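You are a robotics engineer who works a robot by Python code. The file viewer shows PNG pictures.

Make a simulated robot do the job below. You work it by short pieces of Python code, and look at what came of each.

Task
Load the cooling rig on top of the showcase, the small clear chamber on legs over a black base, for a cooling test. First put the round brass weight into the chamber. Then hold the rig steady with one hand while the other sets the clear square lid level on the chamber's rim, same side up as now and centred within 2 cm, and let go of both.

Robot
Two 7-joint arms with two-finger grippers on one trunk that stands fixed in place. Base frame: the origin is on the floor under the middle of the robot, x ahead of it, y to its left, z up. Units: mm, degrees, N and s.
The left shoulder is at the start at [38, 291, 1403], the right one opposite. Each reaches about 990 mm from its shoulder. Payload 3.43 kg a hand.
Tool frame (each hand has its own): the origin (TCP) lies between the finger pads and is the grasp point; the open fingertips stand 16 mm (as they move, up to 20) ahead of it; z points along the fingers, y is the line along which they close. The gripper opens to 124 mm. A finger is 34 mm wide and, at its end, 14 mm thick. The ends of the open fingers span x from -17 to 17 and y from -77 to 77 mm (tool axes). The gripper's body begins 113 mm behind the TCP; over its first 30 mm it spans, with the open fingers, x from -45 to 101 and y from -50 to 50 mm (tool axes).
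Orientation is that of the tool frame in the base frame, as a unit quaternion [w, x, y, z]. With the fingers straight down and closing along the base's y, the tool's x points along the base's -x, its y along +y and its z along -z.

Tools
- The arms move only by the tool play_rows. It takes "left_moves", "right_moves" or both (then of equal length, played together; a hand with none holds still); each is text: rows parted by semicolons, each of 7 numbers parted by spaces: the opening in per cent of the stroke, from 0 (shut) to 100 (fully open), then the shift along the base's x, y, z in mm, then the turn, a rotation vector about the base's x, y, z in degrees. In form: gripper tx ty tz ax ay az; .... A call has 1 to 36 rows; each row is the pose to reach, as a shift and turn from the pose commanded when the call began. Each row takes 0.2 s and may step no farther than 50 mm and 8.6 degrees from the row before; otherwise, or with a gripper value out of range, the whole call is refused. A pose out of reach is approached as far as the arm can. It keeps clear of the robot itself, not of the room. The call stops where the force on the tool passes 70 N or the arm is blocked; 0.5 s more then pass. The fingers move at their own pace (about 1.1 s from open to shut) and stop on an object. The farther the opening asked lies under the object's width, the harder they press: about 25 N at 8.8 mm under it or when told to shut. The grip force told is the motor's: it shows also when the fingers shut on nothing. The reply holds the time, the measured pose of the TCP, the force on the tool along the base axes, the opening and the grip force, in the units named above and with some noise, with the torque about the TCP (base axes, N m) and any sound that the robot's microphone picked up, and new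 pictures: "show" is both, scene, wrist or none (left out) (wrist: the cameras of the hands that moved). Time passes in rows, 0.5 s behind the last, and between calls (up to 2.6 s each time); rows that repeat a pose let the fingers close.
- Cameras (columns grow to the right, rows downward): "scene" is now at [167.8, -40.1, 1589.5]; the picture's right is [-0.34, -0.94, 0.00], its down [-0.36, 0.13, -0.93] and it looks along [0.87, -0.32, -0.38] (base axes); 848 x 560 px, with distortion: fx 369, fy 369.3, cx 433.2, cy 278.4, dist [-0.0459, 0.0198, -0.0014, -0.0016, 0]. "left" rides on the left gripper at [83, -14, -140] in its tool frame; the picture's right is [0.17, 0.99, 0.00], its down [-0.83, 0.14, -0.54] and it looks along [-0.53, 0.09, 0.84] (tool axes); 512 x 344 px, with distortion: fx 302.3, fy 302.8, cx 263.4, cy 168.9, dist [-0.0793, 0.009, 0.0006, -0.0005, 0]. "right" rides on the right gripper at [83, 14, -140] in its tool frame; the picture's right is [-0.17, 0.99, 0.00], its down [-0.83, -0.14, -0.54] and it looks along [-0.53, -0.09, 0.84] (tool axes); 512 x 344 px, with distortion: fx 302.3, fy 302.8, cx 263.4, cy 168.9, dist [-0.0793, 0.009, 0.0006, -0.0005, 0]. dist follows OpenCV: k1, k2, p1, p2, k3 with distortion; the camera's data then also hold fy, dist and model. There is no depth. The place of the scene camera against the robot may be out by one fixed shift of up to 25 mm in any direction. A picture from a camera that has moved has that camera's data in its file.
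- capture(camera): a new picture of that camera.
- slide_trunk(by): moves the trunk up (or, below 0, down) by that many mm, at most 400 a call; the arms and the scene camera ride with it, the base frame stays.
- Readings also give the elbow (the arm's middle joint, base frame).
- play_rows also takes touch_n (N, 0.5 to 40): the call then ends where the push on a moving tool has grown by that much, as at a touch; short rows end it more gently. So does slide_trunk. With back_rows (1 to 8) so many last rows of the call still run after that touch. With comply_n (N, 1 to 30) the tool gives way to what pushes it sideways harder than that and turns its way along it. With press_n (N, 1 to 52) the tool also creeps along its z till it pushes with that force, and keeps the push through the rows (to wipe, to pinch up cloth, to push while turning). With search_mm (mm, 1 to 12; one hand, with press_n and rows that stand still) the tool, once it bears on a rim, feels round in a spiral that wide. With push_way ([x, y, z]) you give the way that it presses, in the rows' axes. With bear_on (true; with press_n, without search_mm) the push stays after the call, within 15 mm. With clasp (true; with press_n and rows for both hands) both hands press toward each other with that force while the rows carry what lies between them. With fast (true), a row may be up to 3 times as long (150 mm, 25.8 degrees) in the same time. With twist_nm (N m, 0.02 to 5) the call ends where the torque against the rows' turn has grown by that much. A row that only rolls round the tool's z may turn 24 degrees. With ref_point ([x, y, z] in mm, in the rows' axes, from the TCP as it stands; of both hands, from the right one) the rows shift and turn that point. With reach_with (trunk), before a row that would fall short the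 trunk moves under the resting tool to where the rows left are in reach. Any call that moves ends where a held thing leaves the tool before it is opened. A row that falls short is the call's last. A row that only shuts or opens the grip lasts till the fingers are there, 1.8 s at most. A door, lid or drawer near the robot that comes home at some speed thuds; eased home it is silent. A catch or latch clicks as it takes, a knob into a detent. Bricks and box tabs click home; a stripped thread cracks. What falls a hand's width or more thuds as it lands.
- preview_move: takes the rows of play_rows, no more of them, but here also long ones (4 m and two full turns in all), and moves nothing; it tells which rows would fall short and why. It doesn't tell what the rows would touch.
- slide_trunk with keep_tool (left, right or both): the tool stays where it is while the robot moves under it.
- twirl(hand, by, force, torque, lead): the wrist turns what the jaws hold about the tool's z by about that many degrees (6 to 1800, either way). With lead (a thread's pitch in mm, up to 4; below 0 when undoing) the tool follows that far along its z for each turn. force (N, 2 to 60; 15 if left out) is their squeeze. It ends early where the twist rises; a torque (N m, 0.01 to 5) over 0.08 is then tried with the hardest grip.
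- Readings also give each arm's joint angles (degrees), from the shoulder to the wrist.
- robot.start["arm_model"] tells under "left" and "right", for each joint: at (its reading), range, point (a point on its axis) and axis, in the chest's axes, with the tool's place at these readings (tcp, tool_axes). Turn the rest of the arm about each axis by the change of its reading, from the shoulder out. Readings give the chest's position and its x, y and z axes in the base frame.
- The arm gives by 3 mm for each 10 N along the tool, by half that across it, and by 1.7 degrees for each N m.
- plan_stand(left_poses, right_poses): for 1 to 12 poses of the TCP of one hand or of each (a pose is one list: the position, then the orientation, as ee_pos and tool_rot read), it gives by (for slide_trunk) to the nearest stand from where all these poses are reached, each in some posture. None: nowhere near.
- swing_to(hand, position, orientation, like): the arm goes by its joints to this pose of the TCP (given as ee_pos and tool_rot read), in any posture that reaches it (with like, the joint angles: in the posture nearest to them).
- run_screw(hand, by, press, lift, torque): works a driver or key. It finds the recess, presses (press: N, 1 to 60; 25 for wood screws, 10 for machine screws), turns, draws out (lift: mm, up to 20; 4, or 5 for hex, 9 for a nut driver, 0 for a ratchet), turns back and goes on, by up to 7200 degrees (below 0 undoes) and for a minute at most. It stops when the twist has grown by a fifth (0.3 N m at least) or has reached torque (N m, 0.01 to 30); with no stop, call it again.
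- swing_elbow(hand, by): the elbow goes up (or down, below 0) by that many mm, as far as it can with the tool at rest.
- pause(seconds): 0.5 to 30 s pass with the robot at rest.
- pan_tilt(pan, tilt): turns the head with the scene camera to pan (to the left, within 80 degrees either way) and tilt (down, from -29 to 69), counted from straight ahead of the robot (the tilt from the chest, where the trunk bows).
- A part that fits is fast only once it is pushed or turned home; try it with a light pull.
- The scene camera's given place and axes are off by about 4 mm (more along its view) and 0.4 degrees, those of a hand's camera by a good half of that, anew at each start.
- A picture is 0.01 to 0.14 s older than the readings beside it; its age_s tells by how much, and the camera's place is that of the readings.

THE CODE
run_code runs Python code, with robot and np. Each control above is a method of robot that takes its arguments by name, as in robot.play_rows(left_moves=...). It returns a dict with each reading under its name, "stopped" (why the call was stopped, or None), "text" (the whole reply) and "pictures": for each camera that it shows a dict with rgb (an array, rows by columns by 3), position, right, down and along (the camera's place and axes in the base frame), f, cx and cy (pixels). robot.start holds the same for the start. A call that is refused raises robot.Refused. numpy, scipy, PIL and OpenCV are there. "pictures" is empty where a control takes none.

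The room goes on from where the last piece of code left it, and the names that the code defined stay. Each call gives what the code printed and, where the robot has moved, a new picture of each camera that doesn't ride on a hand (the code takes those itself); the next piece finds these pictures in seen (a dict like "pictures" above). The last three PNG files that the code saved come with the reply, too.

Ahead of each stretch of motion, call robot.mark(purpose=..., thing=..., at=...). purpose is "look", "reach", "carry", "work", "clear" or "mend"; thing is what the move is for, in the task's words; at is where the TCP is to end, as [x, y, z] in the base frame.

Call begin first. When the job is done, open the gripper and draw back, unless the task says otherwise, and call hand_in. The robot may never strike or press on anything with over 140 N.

Request:
begin()

```text
The code runs in /workdir/runs/start0.
clock: 0.0
left_ee_pos: [353.6, -13.6, 1595.8]
left_tool_rot: [0.0, 0.0, 1.0, 0.0]
left_wrist_force: [0.6, -0.2, -0.4]
left_moment: [0.0, -0.03, -0.02]
left_finger_gap: 123.9
left_finger_force: 0.0
left_joint angles: [168.0, -1.1, -119.0, 65.3, 69.1, 115.2, -54.8]
left_elbow: [230.7, 253.1, 1735.7]
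right_ee_pos: [408.4, -580.1, 1565.8]
right_tool_rot: [0.0, 0.0, 1.0, 0.0]
right_wrist_force: [0.5, 0.0, -0.3]
right_moment: [0.04, 0.04, -0.02]
right_finger_gap: 124.2
right_finger_force: 0.0
right_joint angles: [163.7, 2.0, 125.7, 62.0, -75.8, 115.2, 55.4]
right_elbow: [256.9, -332.0, 1718.9]
trunk travel left (down, up): [-548.0, 43.0]
chest position: [18.6, -0.5, 1407.9]
chest axes: [[0.963, 0.0, -0.2697], [0.0, 1.0, 0.0], [0.2697, 0.0, 0.963]]
head pan, tilt: [-20.1, 22.3]
at 0 s; pictures: scene
```

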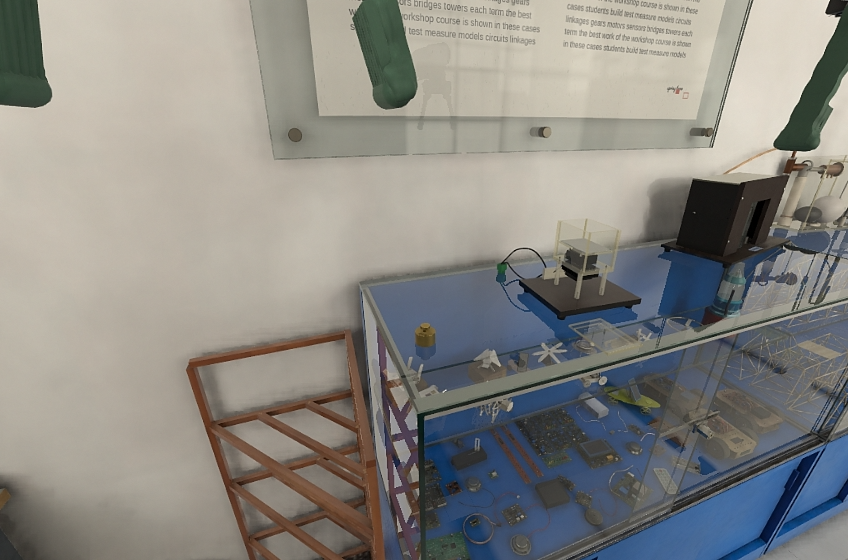

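```python
import cv2, json
from PIL import Image
print(robot.start.keys())
print(robot.start['arm_model'])
def sv(name, rgb, box=None, s=1):
    im=Image.fromarray(np.asarray(rgb).astype(np.uint8))
    if box: im=im.crop(box)
    if s!=1: im=im.resize((int(im.width*s),int(im.height*s)),Image.BICUBIC)
    im.save(name)
r=robot.capture(camera='scene'); S0=r['pictures']['scene']
print({k:v for k,v in S0.items() if k!='rgb'})
sv('a.png',S0['rgb'],(480,190,700,390),5)
L0=robot.capture(camera='left')['pictures']['left']; R0=robot.capture(camera='right')['pictures']['right']
sv('l.png',L0['rgb'],None,2); sv('r.png',R0['rgb'],None,2)
print({k:v for k,v in L0.items() if k!='rgb'})
print({k:v for k,v in R0.items() if k!='rgb'})
```

```text
dict_keys(['stopped', 'text', 'clock', 'left_ee_pos', 'left_tool_rot', 'left_wrist_force', 'left_moment', 'left_finger_gap', 'left_finger_force', 'left_joint angles', 'left_elbow', 'right_ee_pos', 'right_tool_rot', 'right_wrist_force', 'right_moment', 'right_finger_gap', 'right_finger_force', 'right_joint angles', 'right_elbow', 'trunk travel left (down, up)', 'chest position', 'chest axes', 'head pan, tilt', 'pictures', 'arm_model'])
{'left': {'at': [168.01, -1.15, -118.97, 65.29, 69.05, 115.16, -54.78], 'range': [[-66.0, 170.0], [-23.0, 147.0], [-147.0, 147.0], [2.0, 144.0], [-84.0, 84.0], [-115.0, 115.0], [-172.0, 172.0]], 'point': [[20.0, 216.0, 0.0], [20.0, 291.0, 0.0], [44.0, 288.7, 112.9], [115.0, 255.2, 372.5], [256.1, 45.6, 485.6], [206.5, -13.8, 507.2], [221.3, -13.8, 454.3]], 'axis': [[0.0, -1.0, 0.0], [-0.9782, 0.0, 0.2078], [-0.2077, 0.02, -0.978], [0.8578, 0.4842, -0.1723], [0.0078, -0.3475, -0.9377], [0.7867, -0.5768, 0.2203], [-0.2696, 0.0002, 0.963]], 'slides': [False, False, False, False, False, False, False], 'tcp': [272.6, -13.8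, 271.3], 'tool_axes': [[-0.963, 0.0, -0.2696], [0.0001, 1.0, -0.0001], [0.2696, -0.0002, -0.963]]}, 'right': {'at': [163.72, 2.02, 125.67, 62.0, -75.76, 115.16, 55.43], 'range': [[-66.0, 170.0], [-23.0, 147.0], [-147.0, 147.0], [2.0, 144.0], [-84.0, 84.0], [-115.0, 115.0], [-172.0, 172.0]], 'point': [[20.0, -216.1, 0.0], [20.0, -291.0, 0.0], [52.3, -295.0, 110.7], [145.5, -330.6, 363.0], [315.2, -521.0, 470.6], [266.3, -580.8, 492.3], [281.2, -580.8, 439.4]], 'axis': [[0.0, -1.0, 0.0], [0.9599, 0.0, -0.2803], [0.2801, -0.0352, 0.9593], [0.7856, 0.5828, -0.208], [-0.0117, 0.3501, 0.9366], [0.7929, -0.5674, 0.222], [0.2696, 0.0, -0.963]], 'slides': [False, False, False, False, False, False, False], 'tcp': [332.4, -580.8, 256.4], 'tool_axes': [[-0.963, 0.0, -0.2696], [0.0, 1.0, 0.0], [0.2696, 0.0, -0.963]]}}
{'position': array([ 167.8,  -40.1, 1589.5]), 'right': array([-0.3431, -0.9393,  0.    ]), 'down': array([-0.3565,  0.1302, -0.9252]), 'along': array([ 0.869 , -0.3174, -0.3796]), 'f': 369.0, 'cx': 433.2, 'cy': 278.4, 'fy': 369.3, 'dist': array([-0.0459,  0.0198, -0.0014, -0.0016,  0.    ]), 'model': 'radial', 'age_s': 0.051}
{'position': array([ 273.2,  -28. , 1735.3]), 'right': array([-1.646e-01,  9.864e-01,  7.000e-04]), 'down': array([0.8309, 0.1382, 0.539 ]), 'along': array([ 0.5316,  0.0893, -0.8423]), 'f': 302.3, 'cx': 263.4, 'cy': 168.9, 'fy': 302.8, 'dist': array([-0.0793,  0.009 ,  0.0006, -0.0005,  0.    ]), 'model': 'radial', 'age_s': 0.037}
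{'position': array([ 326.7, -567.7, 1705.6]), 'right': array([ 1.671e-01,  9.860e-01, -5.000e-04]), 'down': array([ 0.83  , -0.1404,  0.5399]), 'along': array([ 0.5322, -0.0906, -0.8418]), 'f': 302.3, 'cx': 263.4, 'cy': 168.9, 'fy': 302.8, 'dist': array([-0.0793,  0.009 ,  0.0006, -0.0005,  0.    ]), 'model': 'radial', 'age_s': 0.019}
at 0 s; pictures: a.png, l.png, r.png
```

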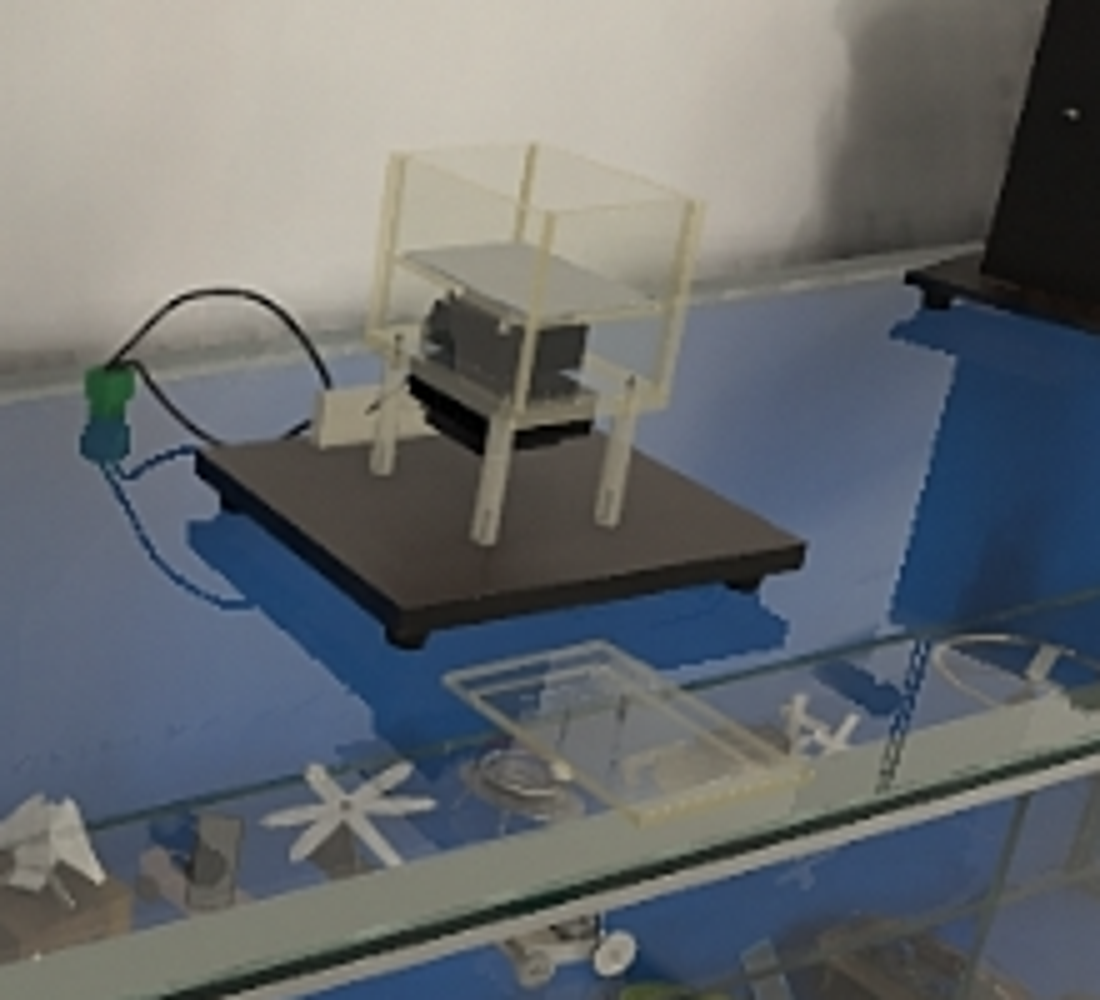

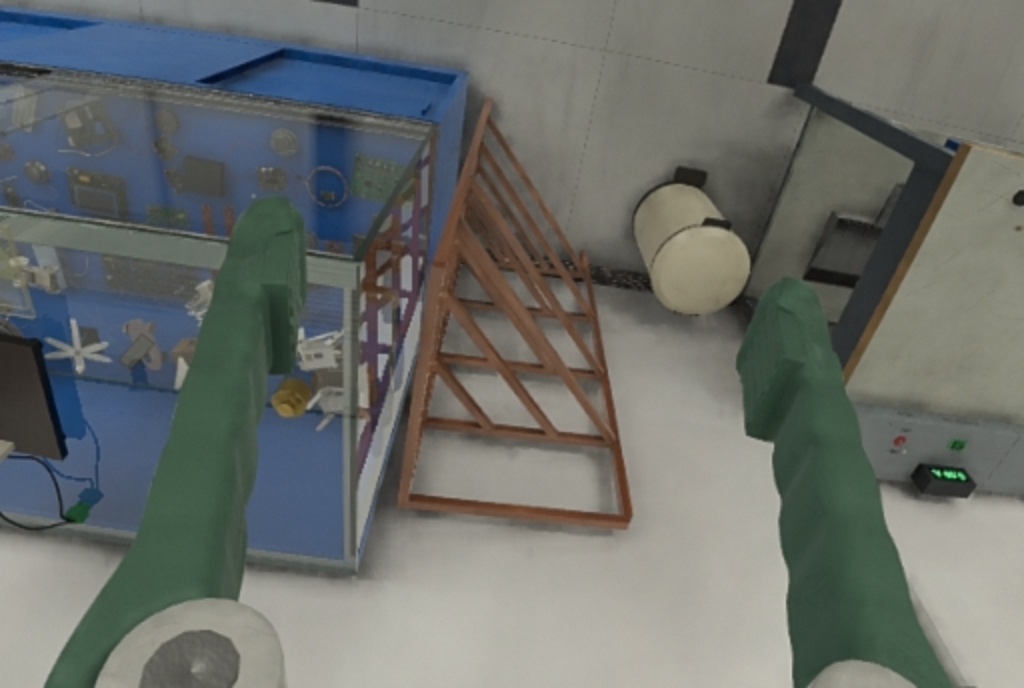

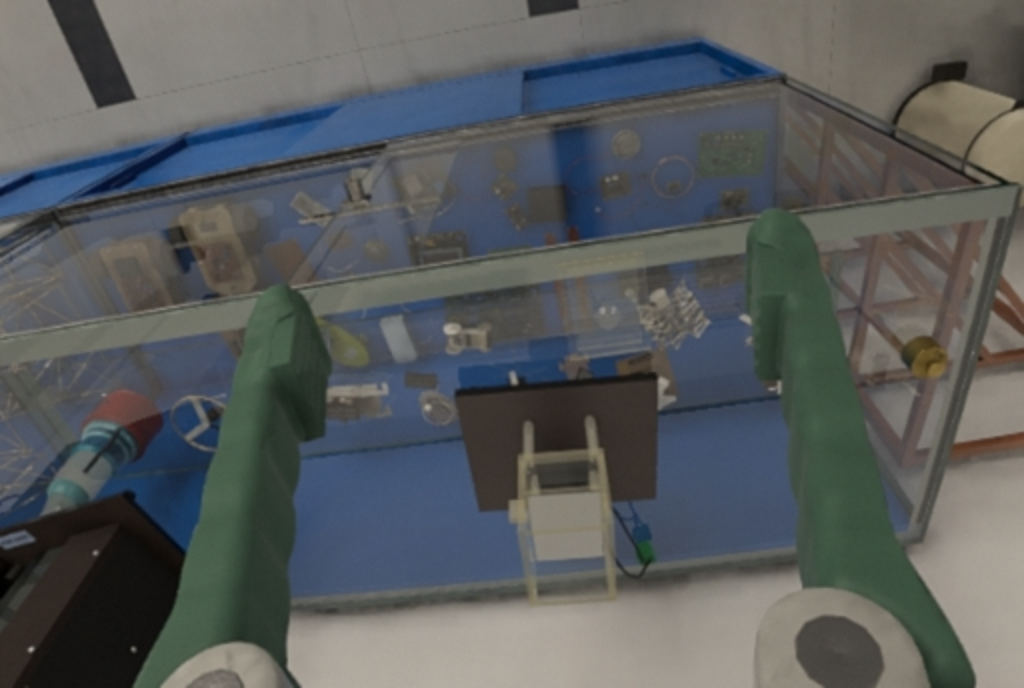

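```python
def K(c): return np.array([[c['f'],0,c['cx']],[0,c['fy'],c['cy']],[0,0,1.]])
def ray(c,uv):
    p=cv2.undistortPointsIter(np.array([[uv]],float),K(c),np.array(c['dist']),None,None,(3,100,1e-9))[0,0]
    d=p[0]*np.array(c['right'])+p[1]*np.array(c['down'])+np.array(c['along'])
    return np.array(c['position'],float), d/np.linalg.norm(d)
def proj(c,P):
    P=np.atleast_2d(np.array(P,float))-c['position']
    R=np.array([c['right'],c['down'],c['along']])
    Q=P@R.T
    uv,_=cv2.projectPoints(Q,np.zeros(3),np.zeros(3),K(c),np.array(c['dist']))
    return uv[:,0]
def onz(c,uv,z):
    o,d=ray(c,uv); return o+d*(z-o[2])/d[2]
def tri(*obs):
    A=np.zeros((3,3));b=np.zeros(3)
    rs=[ray(c,uv) for c,uv in obs]
    for o,d in rs:
        M=np.eye(3)-np.outer(d,d);A+=M;b+=M@o
    P=np.linalg.solve(A,b)
    return P.round(1),[round(float(np.linalg.norm(np.cross(P-o,d))),1) for o,d in rs]
def avg(cam,n=8):
    ps=[robot.capture(camera=cam)['pictures'][cam] for i in range(n)]
    c=dict(ps[-1]); c['rgb']=np.mean([p['rgb'].astype(float) for p in ps],0); 
    for k in ('position','right','down','along'): c[k]=np.mean([p[k] for p in ps],0)
    return c
def zoom(name,c,box,s,pts=None,gain=None,lines=None):
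    x0,y0,x1,y1=box
    im=np.asarray(c['rgb']).astype(np.float32)[y0:y1,x0:x1]
    if gain:
        m=im.mean(); im=(im-m)*gain+128
    im=cv2.resize(im,None,fx=s,fy=s,interpolation=cv2.INTER_CUBIC).clip(0,255).astype(np.uint8).copy()
    f=lambda u,v:(int(round((u-x0+.5)*s-.5)),int(round((v-y0+.5)*s-.5)))
    step=10 if (x1-x0)<160 else 20
    for u in range((x0//step+1)*step,x1,step):
        X=f(u,0)[0]; cv2.line(im,(X,0),(X,8),(255,255,0),1); cv2.putText(im,str(u),(X-12,20),0,0.4,(255,255,0),1)
    for v in range((y0//step+1)*step,y1,step):
        Y=f(0,v)[1]; cv2.line(im,(0,Y),(8,Y),(255,255,0),1); cv2.putText(im,str(v),(10,Y+4),0,0.4,(255,255,0),1)
    if pts is not None:
        for u,v in pts: cv2.circle(im,f(u,v),3,(255,0,0),1)
    if lines is not None:
        for l in lines:
            for a,b in zip(l[:-1],l[1:]): cv2.line(im,f(*a),f(*b),(255,0,0),1,cv2.LINE_AA)
    Image.fromarray(im).save(name)
S0=avg('scene');R0=avg('right');L0=avg('left')
print(robot.capture(camera='scene')['clock'] if 'clock' in robot.capture(camera='scene') else None)
zoom('a.png',R0,(215,110,345,310),6,gain=1.6)
zoom('b.png',S0,(550,300,660,370),10,gain=2)
zoom('c.png',S0,(510,205,650,325),8,gain=1.2)
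```

```text
None
at 0 s; pictures: a.png, b.png, c.png
```

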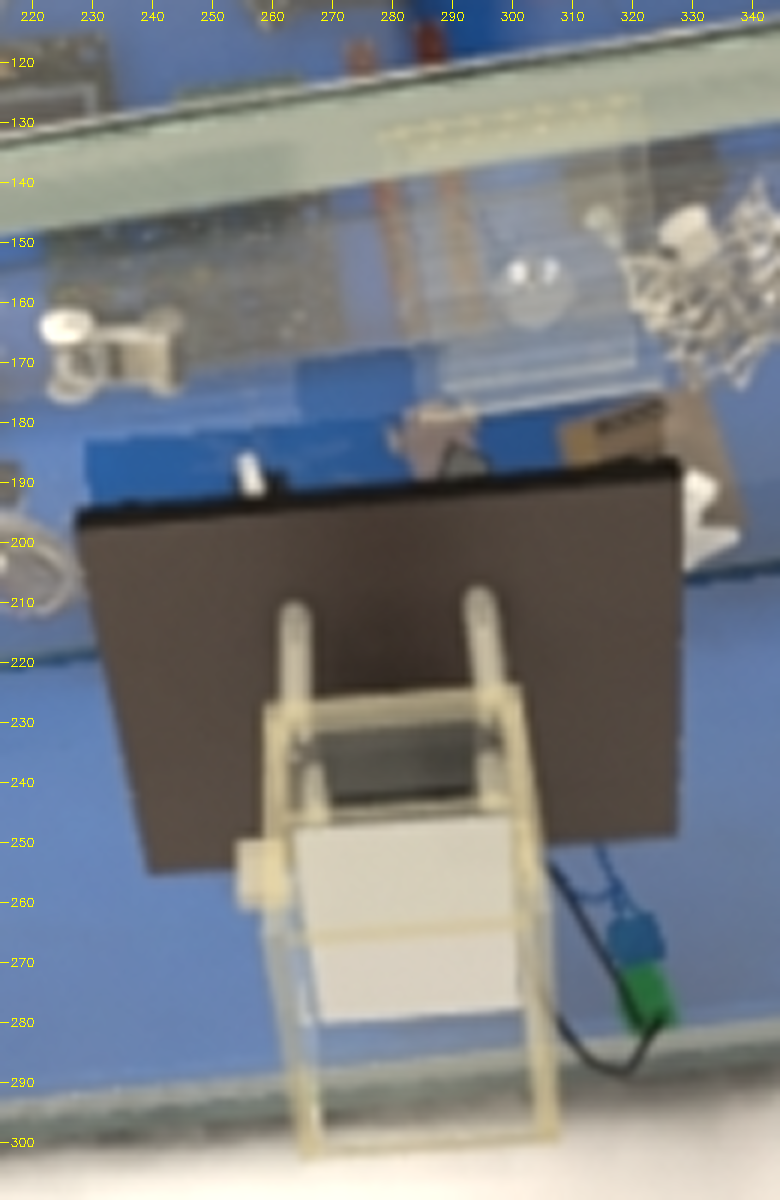

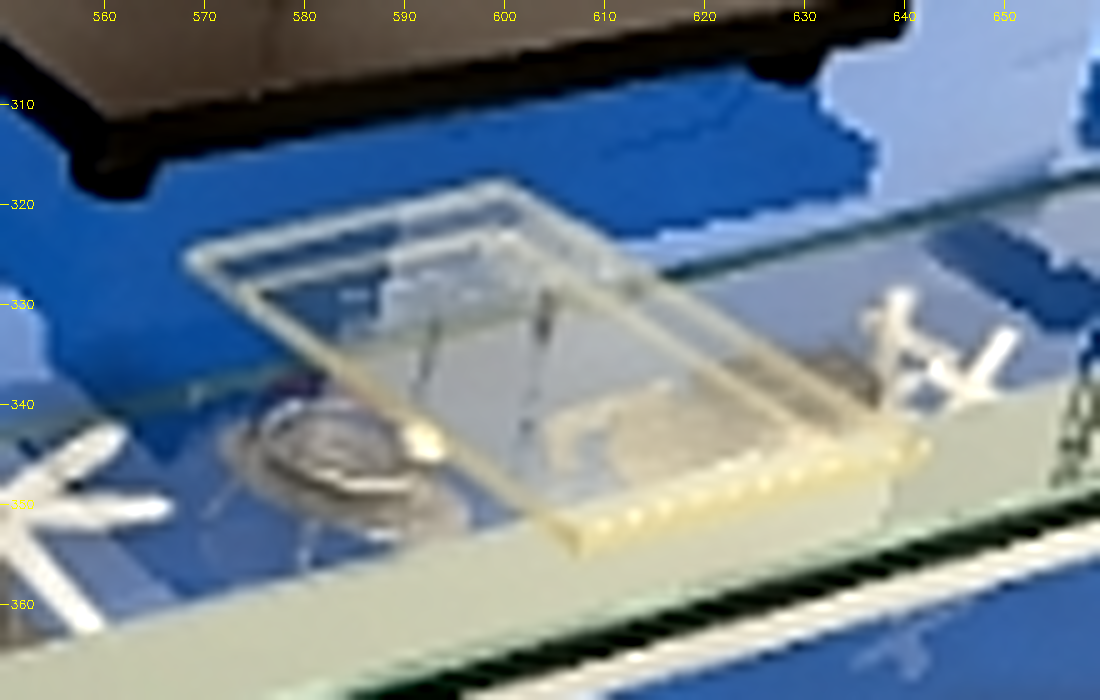

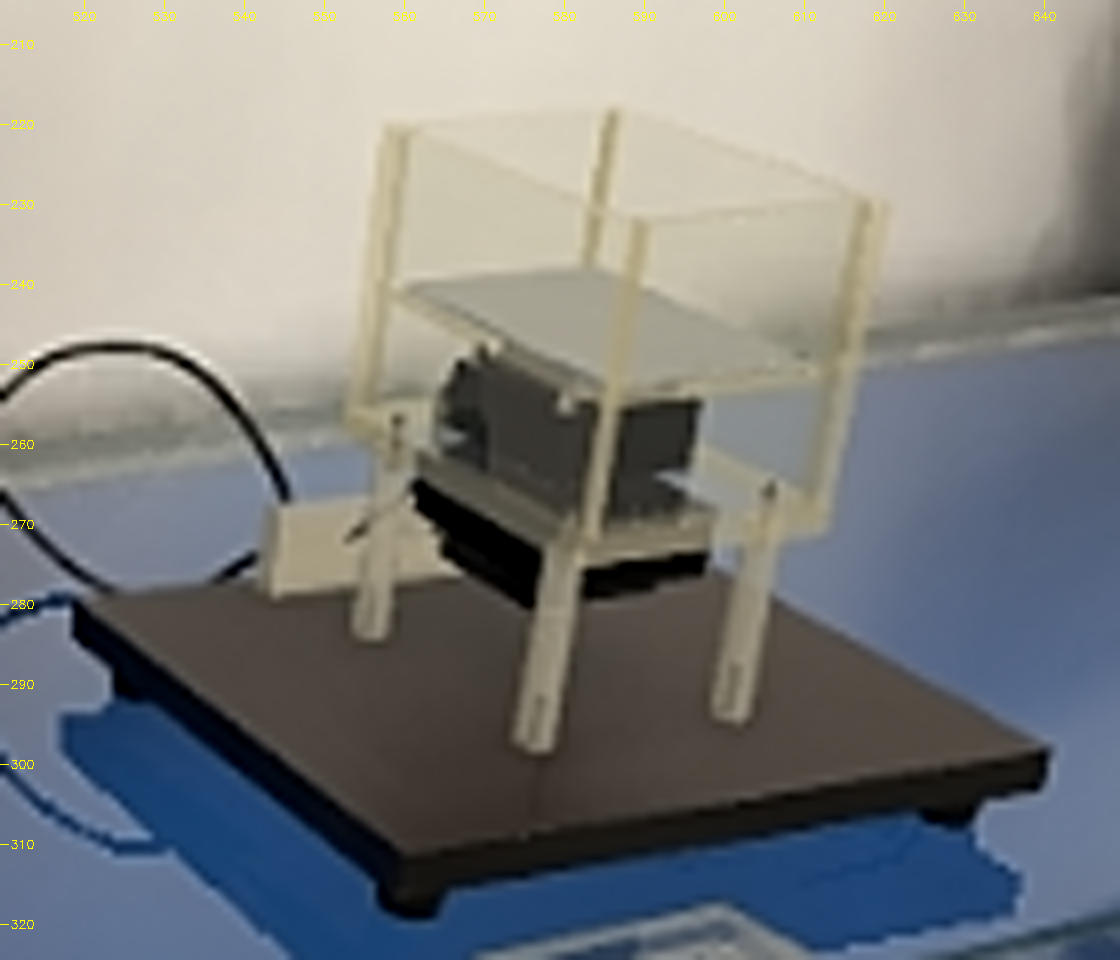

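```python
for n,a,b in [('base NL',(328.3,189.3),(560.5,311.8)),('base NR',(227.5,197.5),(640.5,298.3)),('base FL',(327.5,249),(519,280)),
 ('rim NL',(306,262.5),(589.5,232)),('rim NR',(258.5,265.5),(620.3,229.5)),('rim FL',(307.7,299.5),(557.5,220.3)),('rim FR',(264.5,302.5),(586.5,218)),
 ('lid NL',(321.5,124.5),(608,354)),('lid NR',(277.5,131.5),(642.5,344)),('lid FL',(325.5,174.5),(568,325)),('lid FR',(286,180),(600,317.7))]:
    print(n,tri((R0,a),(S0,b)))
zoom('a.png',R0,(430,80,512,210),8,gain=1.3)
zoom('b.png',S0,(390,300,470,430),8,gain=1.3)
zoom('c.png',L0,(0,100,200,300),5,gain=1.3)
```

```text
base NL (array([ 686.3, -501.8, 1248.9]), [4.8, 4.8])
base NR (array([ 667.1, -692.4, 1256.4]), [4.1, 4.1])
base FL (array([ 851.6, -510.6, 1249.7]), [6.5, 6.5])
rim NL (array([ 706.6, -562.7, 1399.3]), [6.4, 6.4])
rim NR (array([ 701. , -635.9, 1399.4]), [6.5, 6.5])
rim FL (array([ 809.9, -567.5, 1397. ]), [8.0, 8.0])
rim FR (array([ 804.8, -643.1, 1397.5]), [8.1, 8.1])
lid NL (array([ 558. , -504.1, 1231.1]), [3.5, 3.5])
lid NR (array([ 556.4, -580.7, 1235.2]), [3.1, 3.1])
lid FL (array([ 662.4, -503.3, 1232.2]), [4.0, 4.0])
lid FR (array([ 659.3, -579.1, 1236. ]), [3.5, 3.5])
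at 0 s; pictures: a.png, b.png, c.png
```

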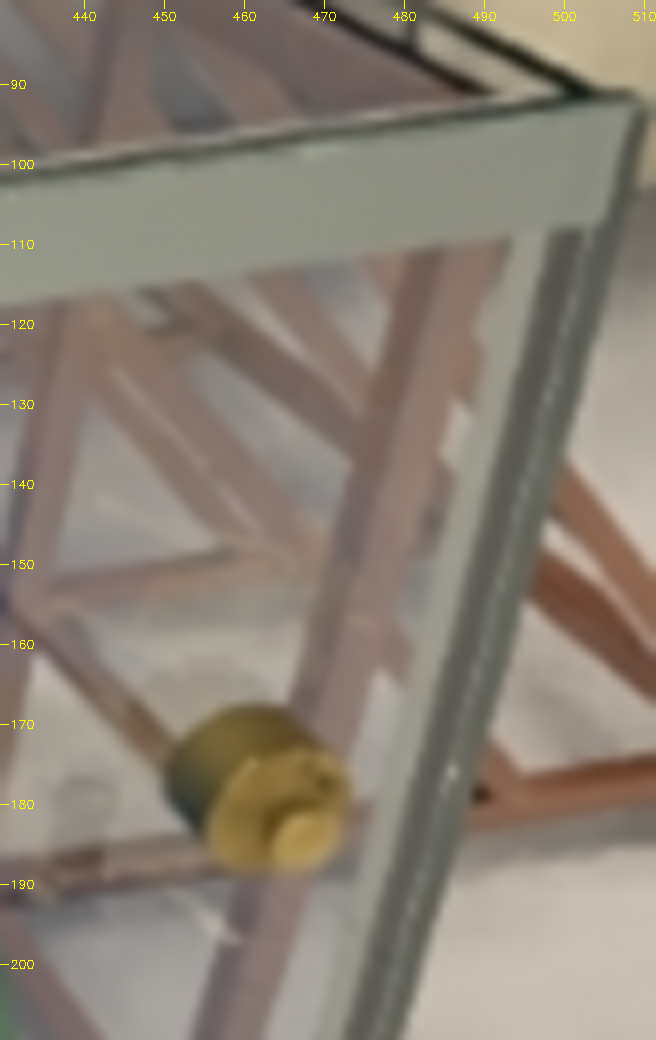

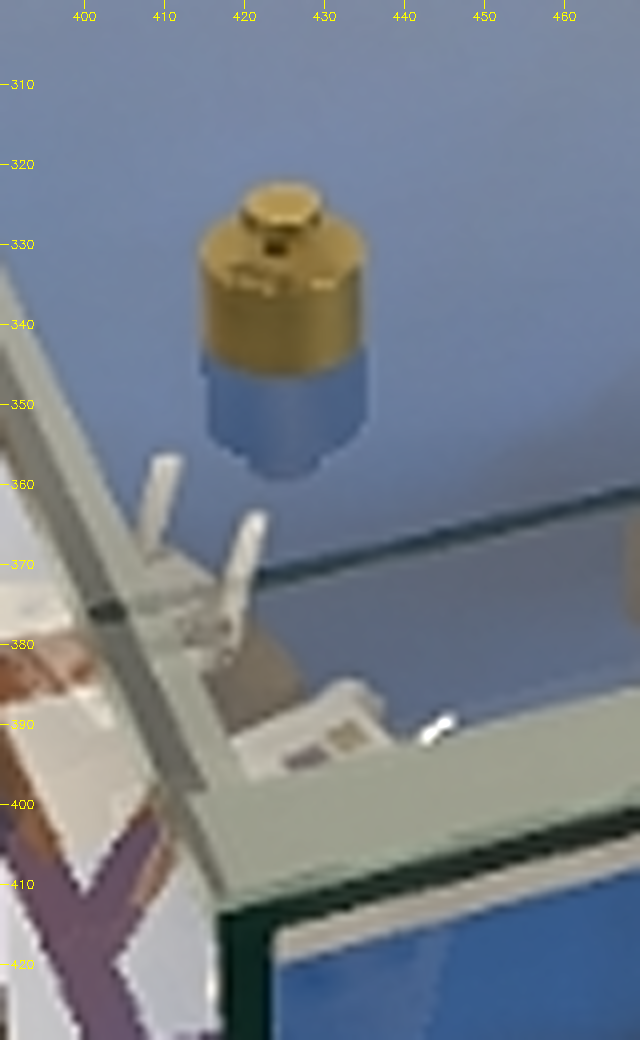

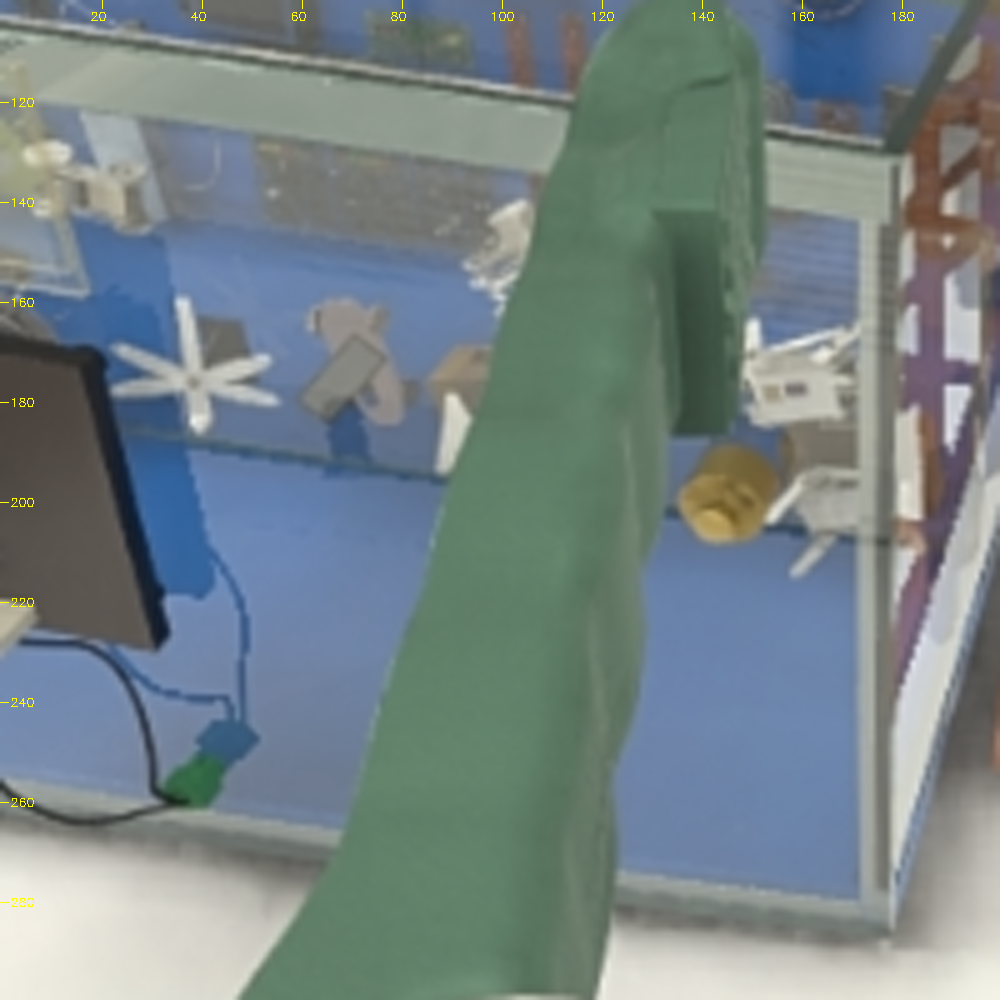

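```python
from scipy.optimize import least_squares
from scipy.spatial.transform import Rotation as Rot
obs={'knob':dict(L=(142.5,203.3),R=(467.5,184.7),S=(424.6,324.8)),
'bNL':dict(L=(16,171.3),R=(328.3,189.3),S=(560.5,311.8)),
'bFL':dict(L=(31.3,229.5),R=(327.5,249),S=(519,280)),
'corner':dict(L=(179.5,130),R=(509,91.5),S=(417,413)),
'lidFL':dict(L=(17.3,159),R=(325.5,174.5),S=(568,325)),
'bNR':dict(R=(227.5,197.5),S=(640.5,298.3)),
'rNL':dict(R=(306,262.5),S=(589.5,232)),'rNR':dict(R=(258.5,265.5),S=(620.3,229.5)),'rFL':dict(R=(307.7,299.5),S=(557.5,220.3)),'rFR':dict(R=(264.5,302.5),S=(586.5,218)),
'lidNL':dict(R=(321.5,124.5),S=(608,354)),'lidNR':dict(R=(277.5,131.5),S=(642.5,344)),'lidFR':dict(R=(286,180),S=(600,317.7))}
for n,o in obs.items():
    if 'L' in o: print(n,tri((L0,o['L']),(R0,o['R'])))
def adj(c,dp,dr):
    c=dict(c); R=Rot.from_rotvec(np.radians(dr)); c['position']=c['position']+dp
    for k in('right','down','along'): c[k]=R.apply(c[k])
    return c
names=list(obs)
P0=np.array([tri((R0,obs[n]['R']),(S0,obs[n]['S']))[0] for n in names])
def cams(x): return dict(S=adj(S0,x[0:3],x[3:6]),L=adj(L0,x[6:9],x[9:12]),R=adj(R0,x[12:15],x[15:18]))
def res(x):
    C=cams(x);P=x[18:].reshape(-1,3);r=[]
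    for n,p in zip(names,P):
        for k,uv in obs[n].items(): r+=list((proj(C[k],p)[0]-uv)/0.6)
    r+=list(x[0:3]/14)+list(x[3:6]/.3)+list(x[6:9]/1.7)+list(x[9:12]/.17)+list(x[12:15]/1.7)+list(x[15:18]/.17)
    return r
so=least_squares(res,np.r_[np.zeros(18),P0.ravel()]); print(so.cost,so.x[:18].round(2))
for n,p in zip(names,so.x[18:].reshape(-1,3)): print(n,p.round(1))
C0=cams(so.x)
```

```text
knob (array([ 729.8, -220.5, 1227.5]), [3.9, 3.9])
bNL (array([ 698.6, -500.2, 1218.3]), [4.6, 4.6])
bFL (array([ 872. , -510.2, 1219.1]), [3.3, 3.3])
corner (array([ 558.6, -150.6, 1188.5]), [3.3, 3.3])
lidFL (array([ 675.3, -501.4, 1202.2]), [3.0, 3.0])
7.546077817810783 [-1.35e+00  6.21e+00 -2.43e+01  1.10e-01  8.00e-02  1.40e-01  1.16e+00
 -1.40e-01  1.02e+00 -5.00e-02 -1.70e-01  1.00e-02 -1.14e+00  5.00e-02
 -6.60e-01 -5.00e-02  1.40e-01  5.00e-02]
knob [ 729.3 -220.8 1228.5]
bNL [ 698.3 -500.2 1219.7]
bFL [ 871.1 -510.2 1220.5]
corner [ 558.5 -151.3 1189.5]
lidFL [ 674.6 -501.9 1202.8]
bNR [ 685.1 -702.6 1221.9]
rNL [ 723.6 -564.9 1373.8]
rNR [ 720.6 -643.  1372. ]
rFL [ 830.2 -570.2 1371.8]
rFR [ 828.  -650.4 1370.8]
lidNL [ 565.9 -501.9 1201.5]
lidNR [ 566.1 -582.7 1203.3]
lidFR [ 673.1 -581.4 1204.4]
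at 0 s; pictures: none, as the robot has not moved
```

```python
def quat(R):
    q=Rot.from_matrix(R).as_quat(); return [float(q[3]),float(q[0]),float(q[1]),float(q[2])]
def Rq(q): return Rot.from_quat([q[1],q[2],q[3],q[0]]).as_matrix()
def frame(z,y):
    z=np.array(z,float);z/=np.linalg.norm(z);y=np.array(y,float);y-=z*(y@z);y/=np.linalg.norm(y)
    return np.c_[np.cross(y,z),y,z]
def fr(az,el,roll=0):
    # fingers point toward azimuth az, el degrees below level; roll 0: closing line level, camera on top
    a,e=np.radians([az,el]); z=[np.cos(a)*np.cos(e),np.sin(a)*np.cos(e),-np.sin(e)]
    R=frame(z,[np.sin(a),-np.cos(a),0])
    return R@Rot.from_euler('z',roll,degrees=True).as_matrix()
print(fr(0,0).round(2))
def pose(p,R): return [float(v) for v in p]+quat(R)
import time
for el in (0,15,30,45,60):
  for roll in (0,90,180):
    t=time.time()
    try:
        r=robot.plan_stand(left_poses=[pose((710,-515,1225),fr(-50,el,roll))]); print(el,roll,r['text'],round(time.time()-t,1))
    except Exception as e: print(el,roll,e)
print(r)
```

```text
[[ 0.  0.  1.]
 [ 0. -1.  0.]
 [ 1.  0.  0.]]
0 0 by: None 0.1
0 90 by: None 0.0
0 180 by: None 0.0
15 0 by: None 0.0
15 90 by: None 0.0
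15 180 by: None 0.0
30 0 by: None 0.0
30 90 by: None 0.0
30 180 by: None 0.0
45 0 by: None 0.0
45 90 by: None 0.0
45 180 by: None 0.0
60 0 by: None 0.0
60 90 by: None 0.0
60 180 by: None 0.0
{'stopped': None, 'text': 'by: None', 'by': None, 'pictures': {}}
at 0 s; pictures: scene
```

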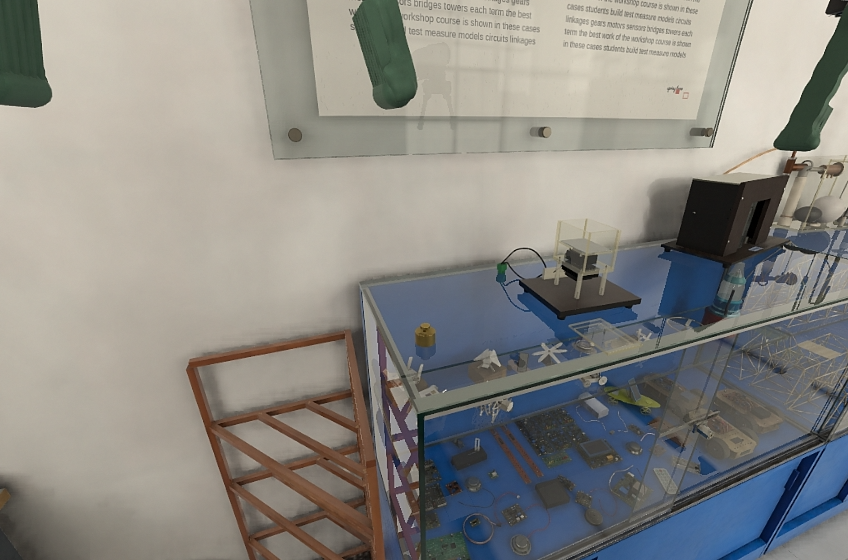

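```python
AM=robot.start['arm_model']
st=robot.start
CH=np.array(st['chest position']); CA=np.array(st['chest axes']).T
def fk(h,q,ch=None,ca=None,full=False):
    ch=CH if ch is None else ch; ca=CA if ca is None else ca
    m=AM[h];R=np.eye(3);t=np.zeros(3);pts=[]
    for i in range(7):
        p=np.array(m['point'][i]);a=np.array(m['axis'][i]);a=a/np.linalg.norm(a)
        pts.append(ch+ca@(R@p+t))
        Ri=Rot.from_rotvec(a*np.radians(q[i]-m['at'][i])).as_matrix()
        t=R@(p-Ri@p)+t;R=R@Ri
    P=ch+ca@(R@np.array(m['tcp'])+t);RR=ca@R@np.array(m['tool_axes']).T
    return (P,RR,np.array(pts)) if full else (P,RR)
print(fk('left',st['left_joint angles'],full=True))
sh=np.array([38,291,1403.])
for tgt in [(700,-502,1222),(724,-565,1340)]:
  for el in (0,10,20,30):
    for roll in (0,90,-90):
        for back in range(0,200,10):
            d=np.array(tgt)-sh; d[2]=0; d/=np.linalg.norm(d)
            p=np.array(tgt)-d*back
            r=robot.plan_stand(left_poses=[pose(p,fr(-50,el,roll))])
            if r['by'] is not None: print(tgt,el,roll,back,r['by']);break
```

```text
(array([ 354.6649488 ,  -13.78459058, 1595.70406694]), array([[-1.00008000e+00,  4.08768908e-04,  3.61029204e-04],
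       [ 3.39359709e-04,  9.99999913e-01, -2.37951203e-04],
       [-3.61109940e-04, -1.61067976e-04, -1.00008005e+00]]), array([[  37.86      ,  215.5       , 1402.506     ],
       [  37.86      ,  290.5       , 1402.506     ],
       [  91.43988622,  288.30072621, 1504.74828936],
       [ 229.89392723,  255.04334223, 1735.58934624],
       [ 396.46140862,   45.60433259, 1806.49114124],
       [ 354.52082985,  -13.77527114, 1840.70289647],
       [ 354.53122077,  -13.77735588, 1785.76863552]]))
(700, -502, 1222) 0 0 130 0.0
(700, -502, 1222) 0 -90 130 -100.0
(700, -502, 1222) 10 0 140 -100.0
(700, -502, 1222) 10 -90 130 -100.0
(700, -502, 1222) 20 0 140 0.0
(700, -502, 1222) 20 -90 140 0.0
(700, -502, 1222) 30 0 180 0.0
(700, -502, 1222) 30 -90 170 0.0
at 0 s; pictures: scene
```

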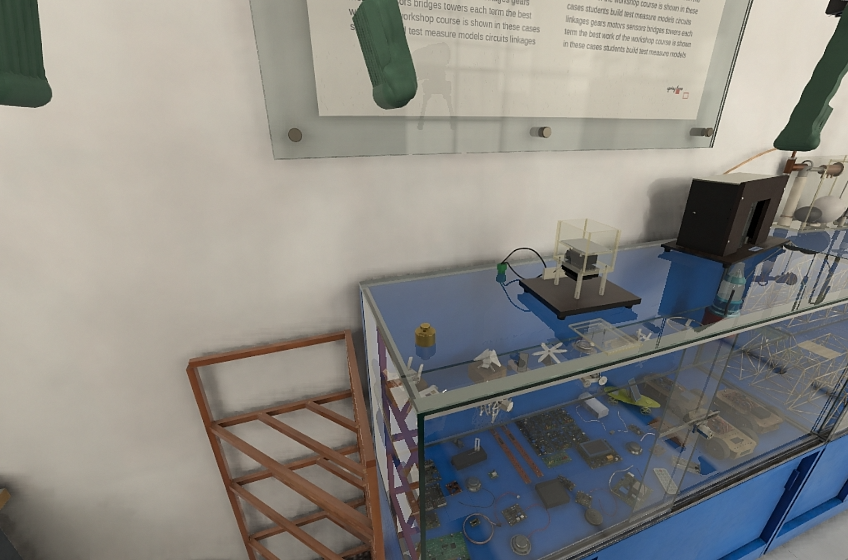

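```python
def lims(h): 
    a=np.array(AM[h]['range'],float); return a[:,0],a[:,1]
def ik(h,P,R=None,q0=None,ch=None,ca=None,w=3.,m=0.,reg=0.003):
    lo,hi=lims(h);lo=lo+m;hi=hi-m
    q0=np.clip(np.array(q0,float),lo+1e-3,hi-1e-3)
    def f(q):
        p,r=fk(h,q,ch,ca);e=list(p-P)
        if R is not None: e+=list(w*np.degrees(Rot.from_matrix(r@R.T).as_rotvec()))
        return np.r_[e,reg*(q-q0)]
    s=least_squares(f,q0,bounds=(lo,hi),max_nfev=60)
    return s.x,np.linalg.norm(s.fun[:3]),(np.linalg.norm(s.fun[3:6])/w if R is not None else 0)
rng=np.random.default_rng(0)
lo,hi=lims('left')
for i in range(10):
    q,e,_=ik('left',np.array([700,-502,1222.]),None,rng.uniform(lo,hi))
    p,R=fk('left',q); print(q.round(0),round(e,1),p.round(0),R[:,2].round(2),R[:,1].round(2),np.linalg.norm(p-sh).round())
def rowto(P0,R0_,P,R,g=100):
    rv=np.degrees(Rot.from_matrix(R@R0_.T).as_rotvec())
    return ' '.join('%.2f'%v for v in [g,*(np.array(P)-P0),*rv])
PL=np.array(st['left_ee_pos']);RL=Rq(st['left_tool_rot']);PR=np.array(st['right_ee_pos']);RR=Rq(st['right_tool_rot'])
print(robot.preview_move(left_moves=rowto(PL,RL,(700,-502,1230),fr(-50,15,180)))['text'])
print(robot.preview_move(left_moves=rowto(PL,RL,(700,-502,1230),fr(-50,15,-90)))['text'])
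```

```text
[ 90. -23. -90.  43.  -0.  -5. 104.] 101.2 [ 652. -414. 1235.] [ 0.47 -0.87 -0.13] [ 0.75  0.47 -0.46] 950.0
[ 170.  147.  138.  142.    0.   -5. -151.] 664.1 [ 288.   14. 1153.] [ 0.62 -0.78  0.1 ] [-0.74 -0.53  0.42] 449.0
[ 90. -23. -90.  43.  -0.  -5.  12.] 101.2 [ 652. -414. 1235.] [ 0.47 -0.87 -0.13] [0.43 0.1  0.89] 950.0
[-66. 147.  75. 111.  -0.  -5.  61.] 450.5 [ 561.  -84. 1317.] [ 0.31 -0.93 -0.21] [0.84 0.16 0.52] 649.0
[  90.  -23.  -90.   43.    0.   -5. -103.] 101.2 [ 652. -414. 1235.] [ 0.47 -0.87 -0.13] [-0.88 -0.48 -0.  ] 950.0
[-66. 147.  75. 111.  -0.  -5.  28.] 450.5 [ 561.  -84. 1317.] [ 0.31 -0.93 -0.21] [ 0.45 -0.05  0.89] 649.0
[ 90. -23. -90.  43.   0.  -5. -42.] 101.2 [ 652. -414. 1235.] [ 0.47 -0.87 -0.13] [-0.37 -0.33  0.87] 950.0
[ 90. -23. -90.  43.  -0.  -5. -37.] 101.2 [ 652. -414. 1235.] [ 0.47 -0.87 -0.13] [-0.3  -0.3   0.91] 950.0
[-66. 147.  75. 111.   0.  -5. -91.] 450.5 [ 561.  -84. 1317.] [ 0.31 -0.93 -0.21] [-0.95 -0.3  -0.08] 649.0
[ 95. -23. 147.   2.  57. -29. 107.] 229.2 [ 674. -274. 1229.] [ 0.11 -0.99 -0.03] [ 0.21 -0.01  0.98] 869.0
left hand would fall short: row 1 (row 1: the arm would meet the robot's body; short by 683.0 mm and 85.0 degrees; no clear posture reaches the last pose from here; with reach_with the robot looks for a place from which the rows are in reach)
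left hand would fall short: row 1 (row 1: the arm would meet the robot's body; short by 686.0 mm and 145.0 degrees; no clear posture reaches the last pose from here; with reach_with the robot looks for a place from which the rows are in reach)
at 0 s; pictures: scene
```

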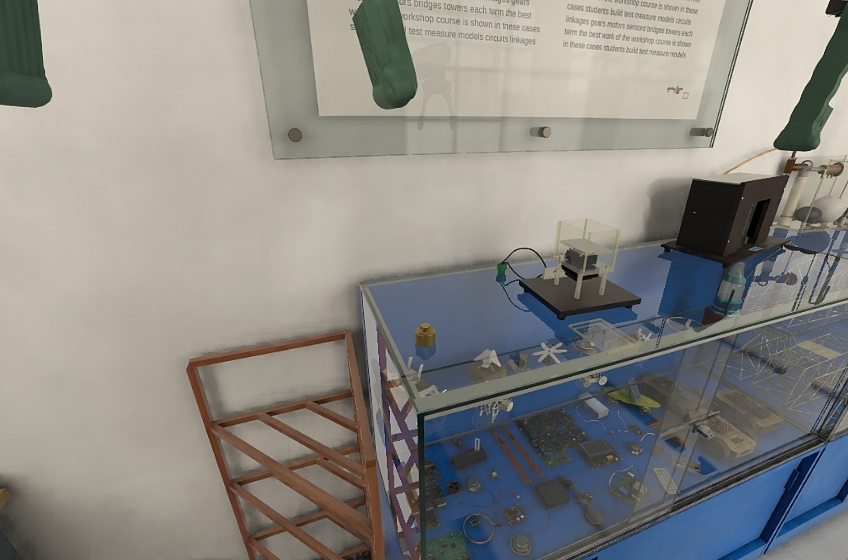

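```python
def maxreach(f,lo,hi):
    r=f(lo)
    if r is None: return None,None
    best=(lo,r)
    while hi-lo>4:
        m=(lo+hi)/2;r=f(m)
        if r is None: hi=m
        else: lo=m;best=(m,r)
    return best
for z in range(1500,600,-75):
    a=maxreach(lambda x:robot.plan_stand(left_poses=[pose((x,291,z),fr(0,0,0))])['by'],700,1500)
    b=maxreach(lambda y:robot.plan_stand(left_poses=[pose((700,-y,z),fr(-60,3,0))])['by'],200,700)
    print(z,a,b)
```

```text
1500 (993.75, -100.0) (352.34375, 0.0)
1425 (1012.5, -100.0) (367.96875, 0.0)
1350 (1025.0, -100.0) (371.875, -100.0)
1275 (1040.625, -300.0) (383.59375, -100.0)
1200 (1059.375, -400.0) (391.40625, -100.0)
1125 (1081.25, -500.0) (391.40625, -200.0)
1050 (1103.125, -500.0) (399.21875, -200.0)
975 (1115.625, -500.0) (399.21875, -300.0)
900 (1121.875, -500.0) (403.125, -300.0)
825 (1118.75, -500.0) (410.9375, -400.0)
750 (1109.375, -500.0) (410.9375, -400.0)
675 (1090.625, -500.0) (414.84375, -500.0)
at 0 s; pictures: scene
```

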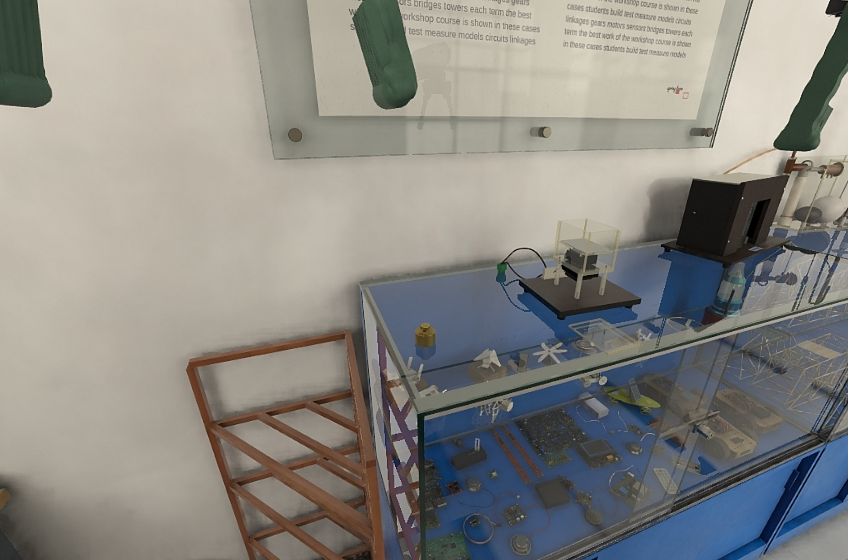

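```python
zoom('a.png',R0,(360,95,460,300),5,gain=2)
zoom('b.png',R0,(80,130,180,335),5,gain=2)
S1=C0['S']
def circ(c,r,z,n=40): 
    a=np.linspace(0,2*np.pi,n); return np.c_[c[0]+r*np.cos(a),c[1]+r*np.sin(a),np.full(n,z)]
W=(729.3,-220.8)
zoom('c.png',S1,(405,312,445,362),20,lines=[proj(S1,circ(W,r,z)) for r,z in [(9,1228.5),(19,1216),(19,1190)]])
```

```text
at 0 s; pictures: a.png, b.png, c.png
```

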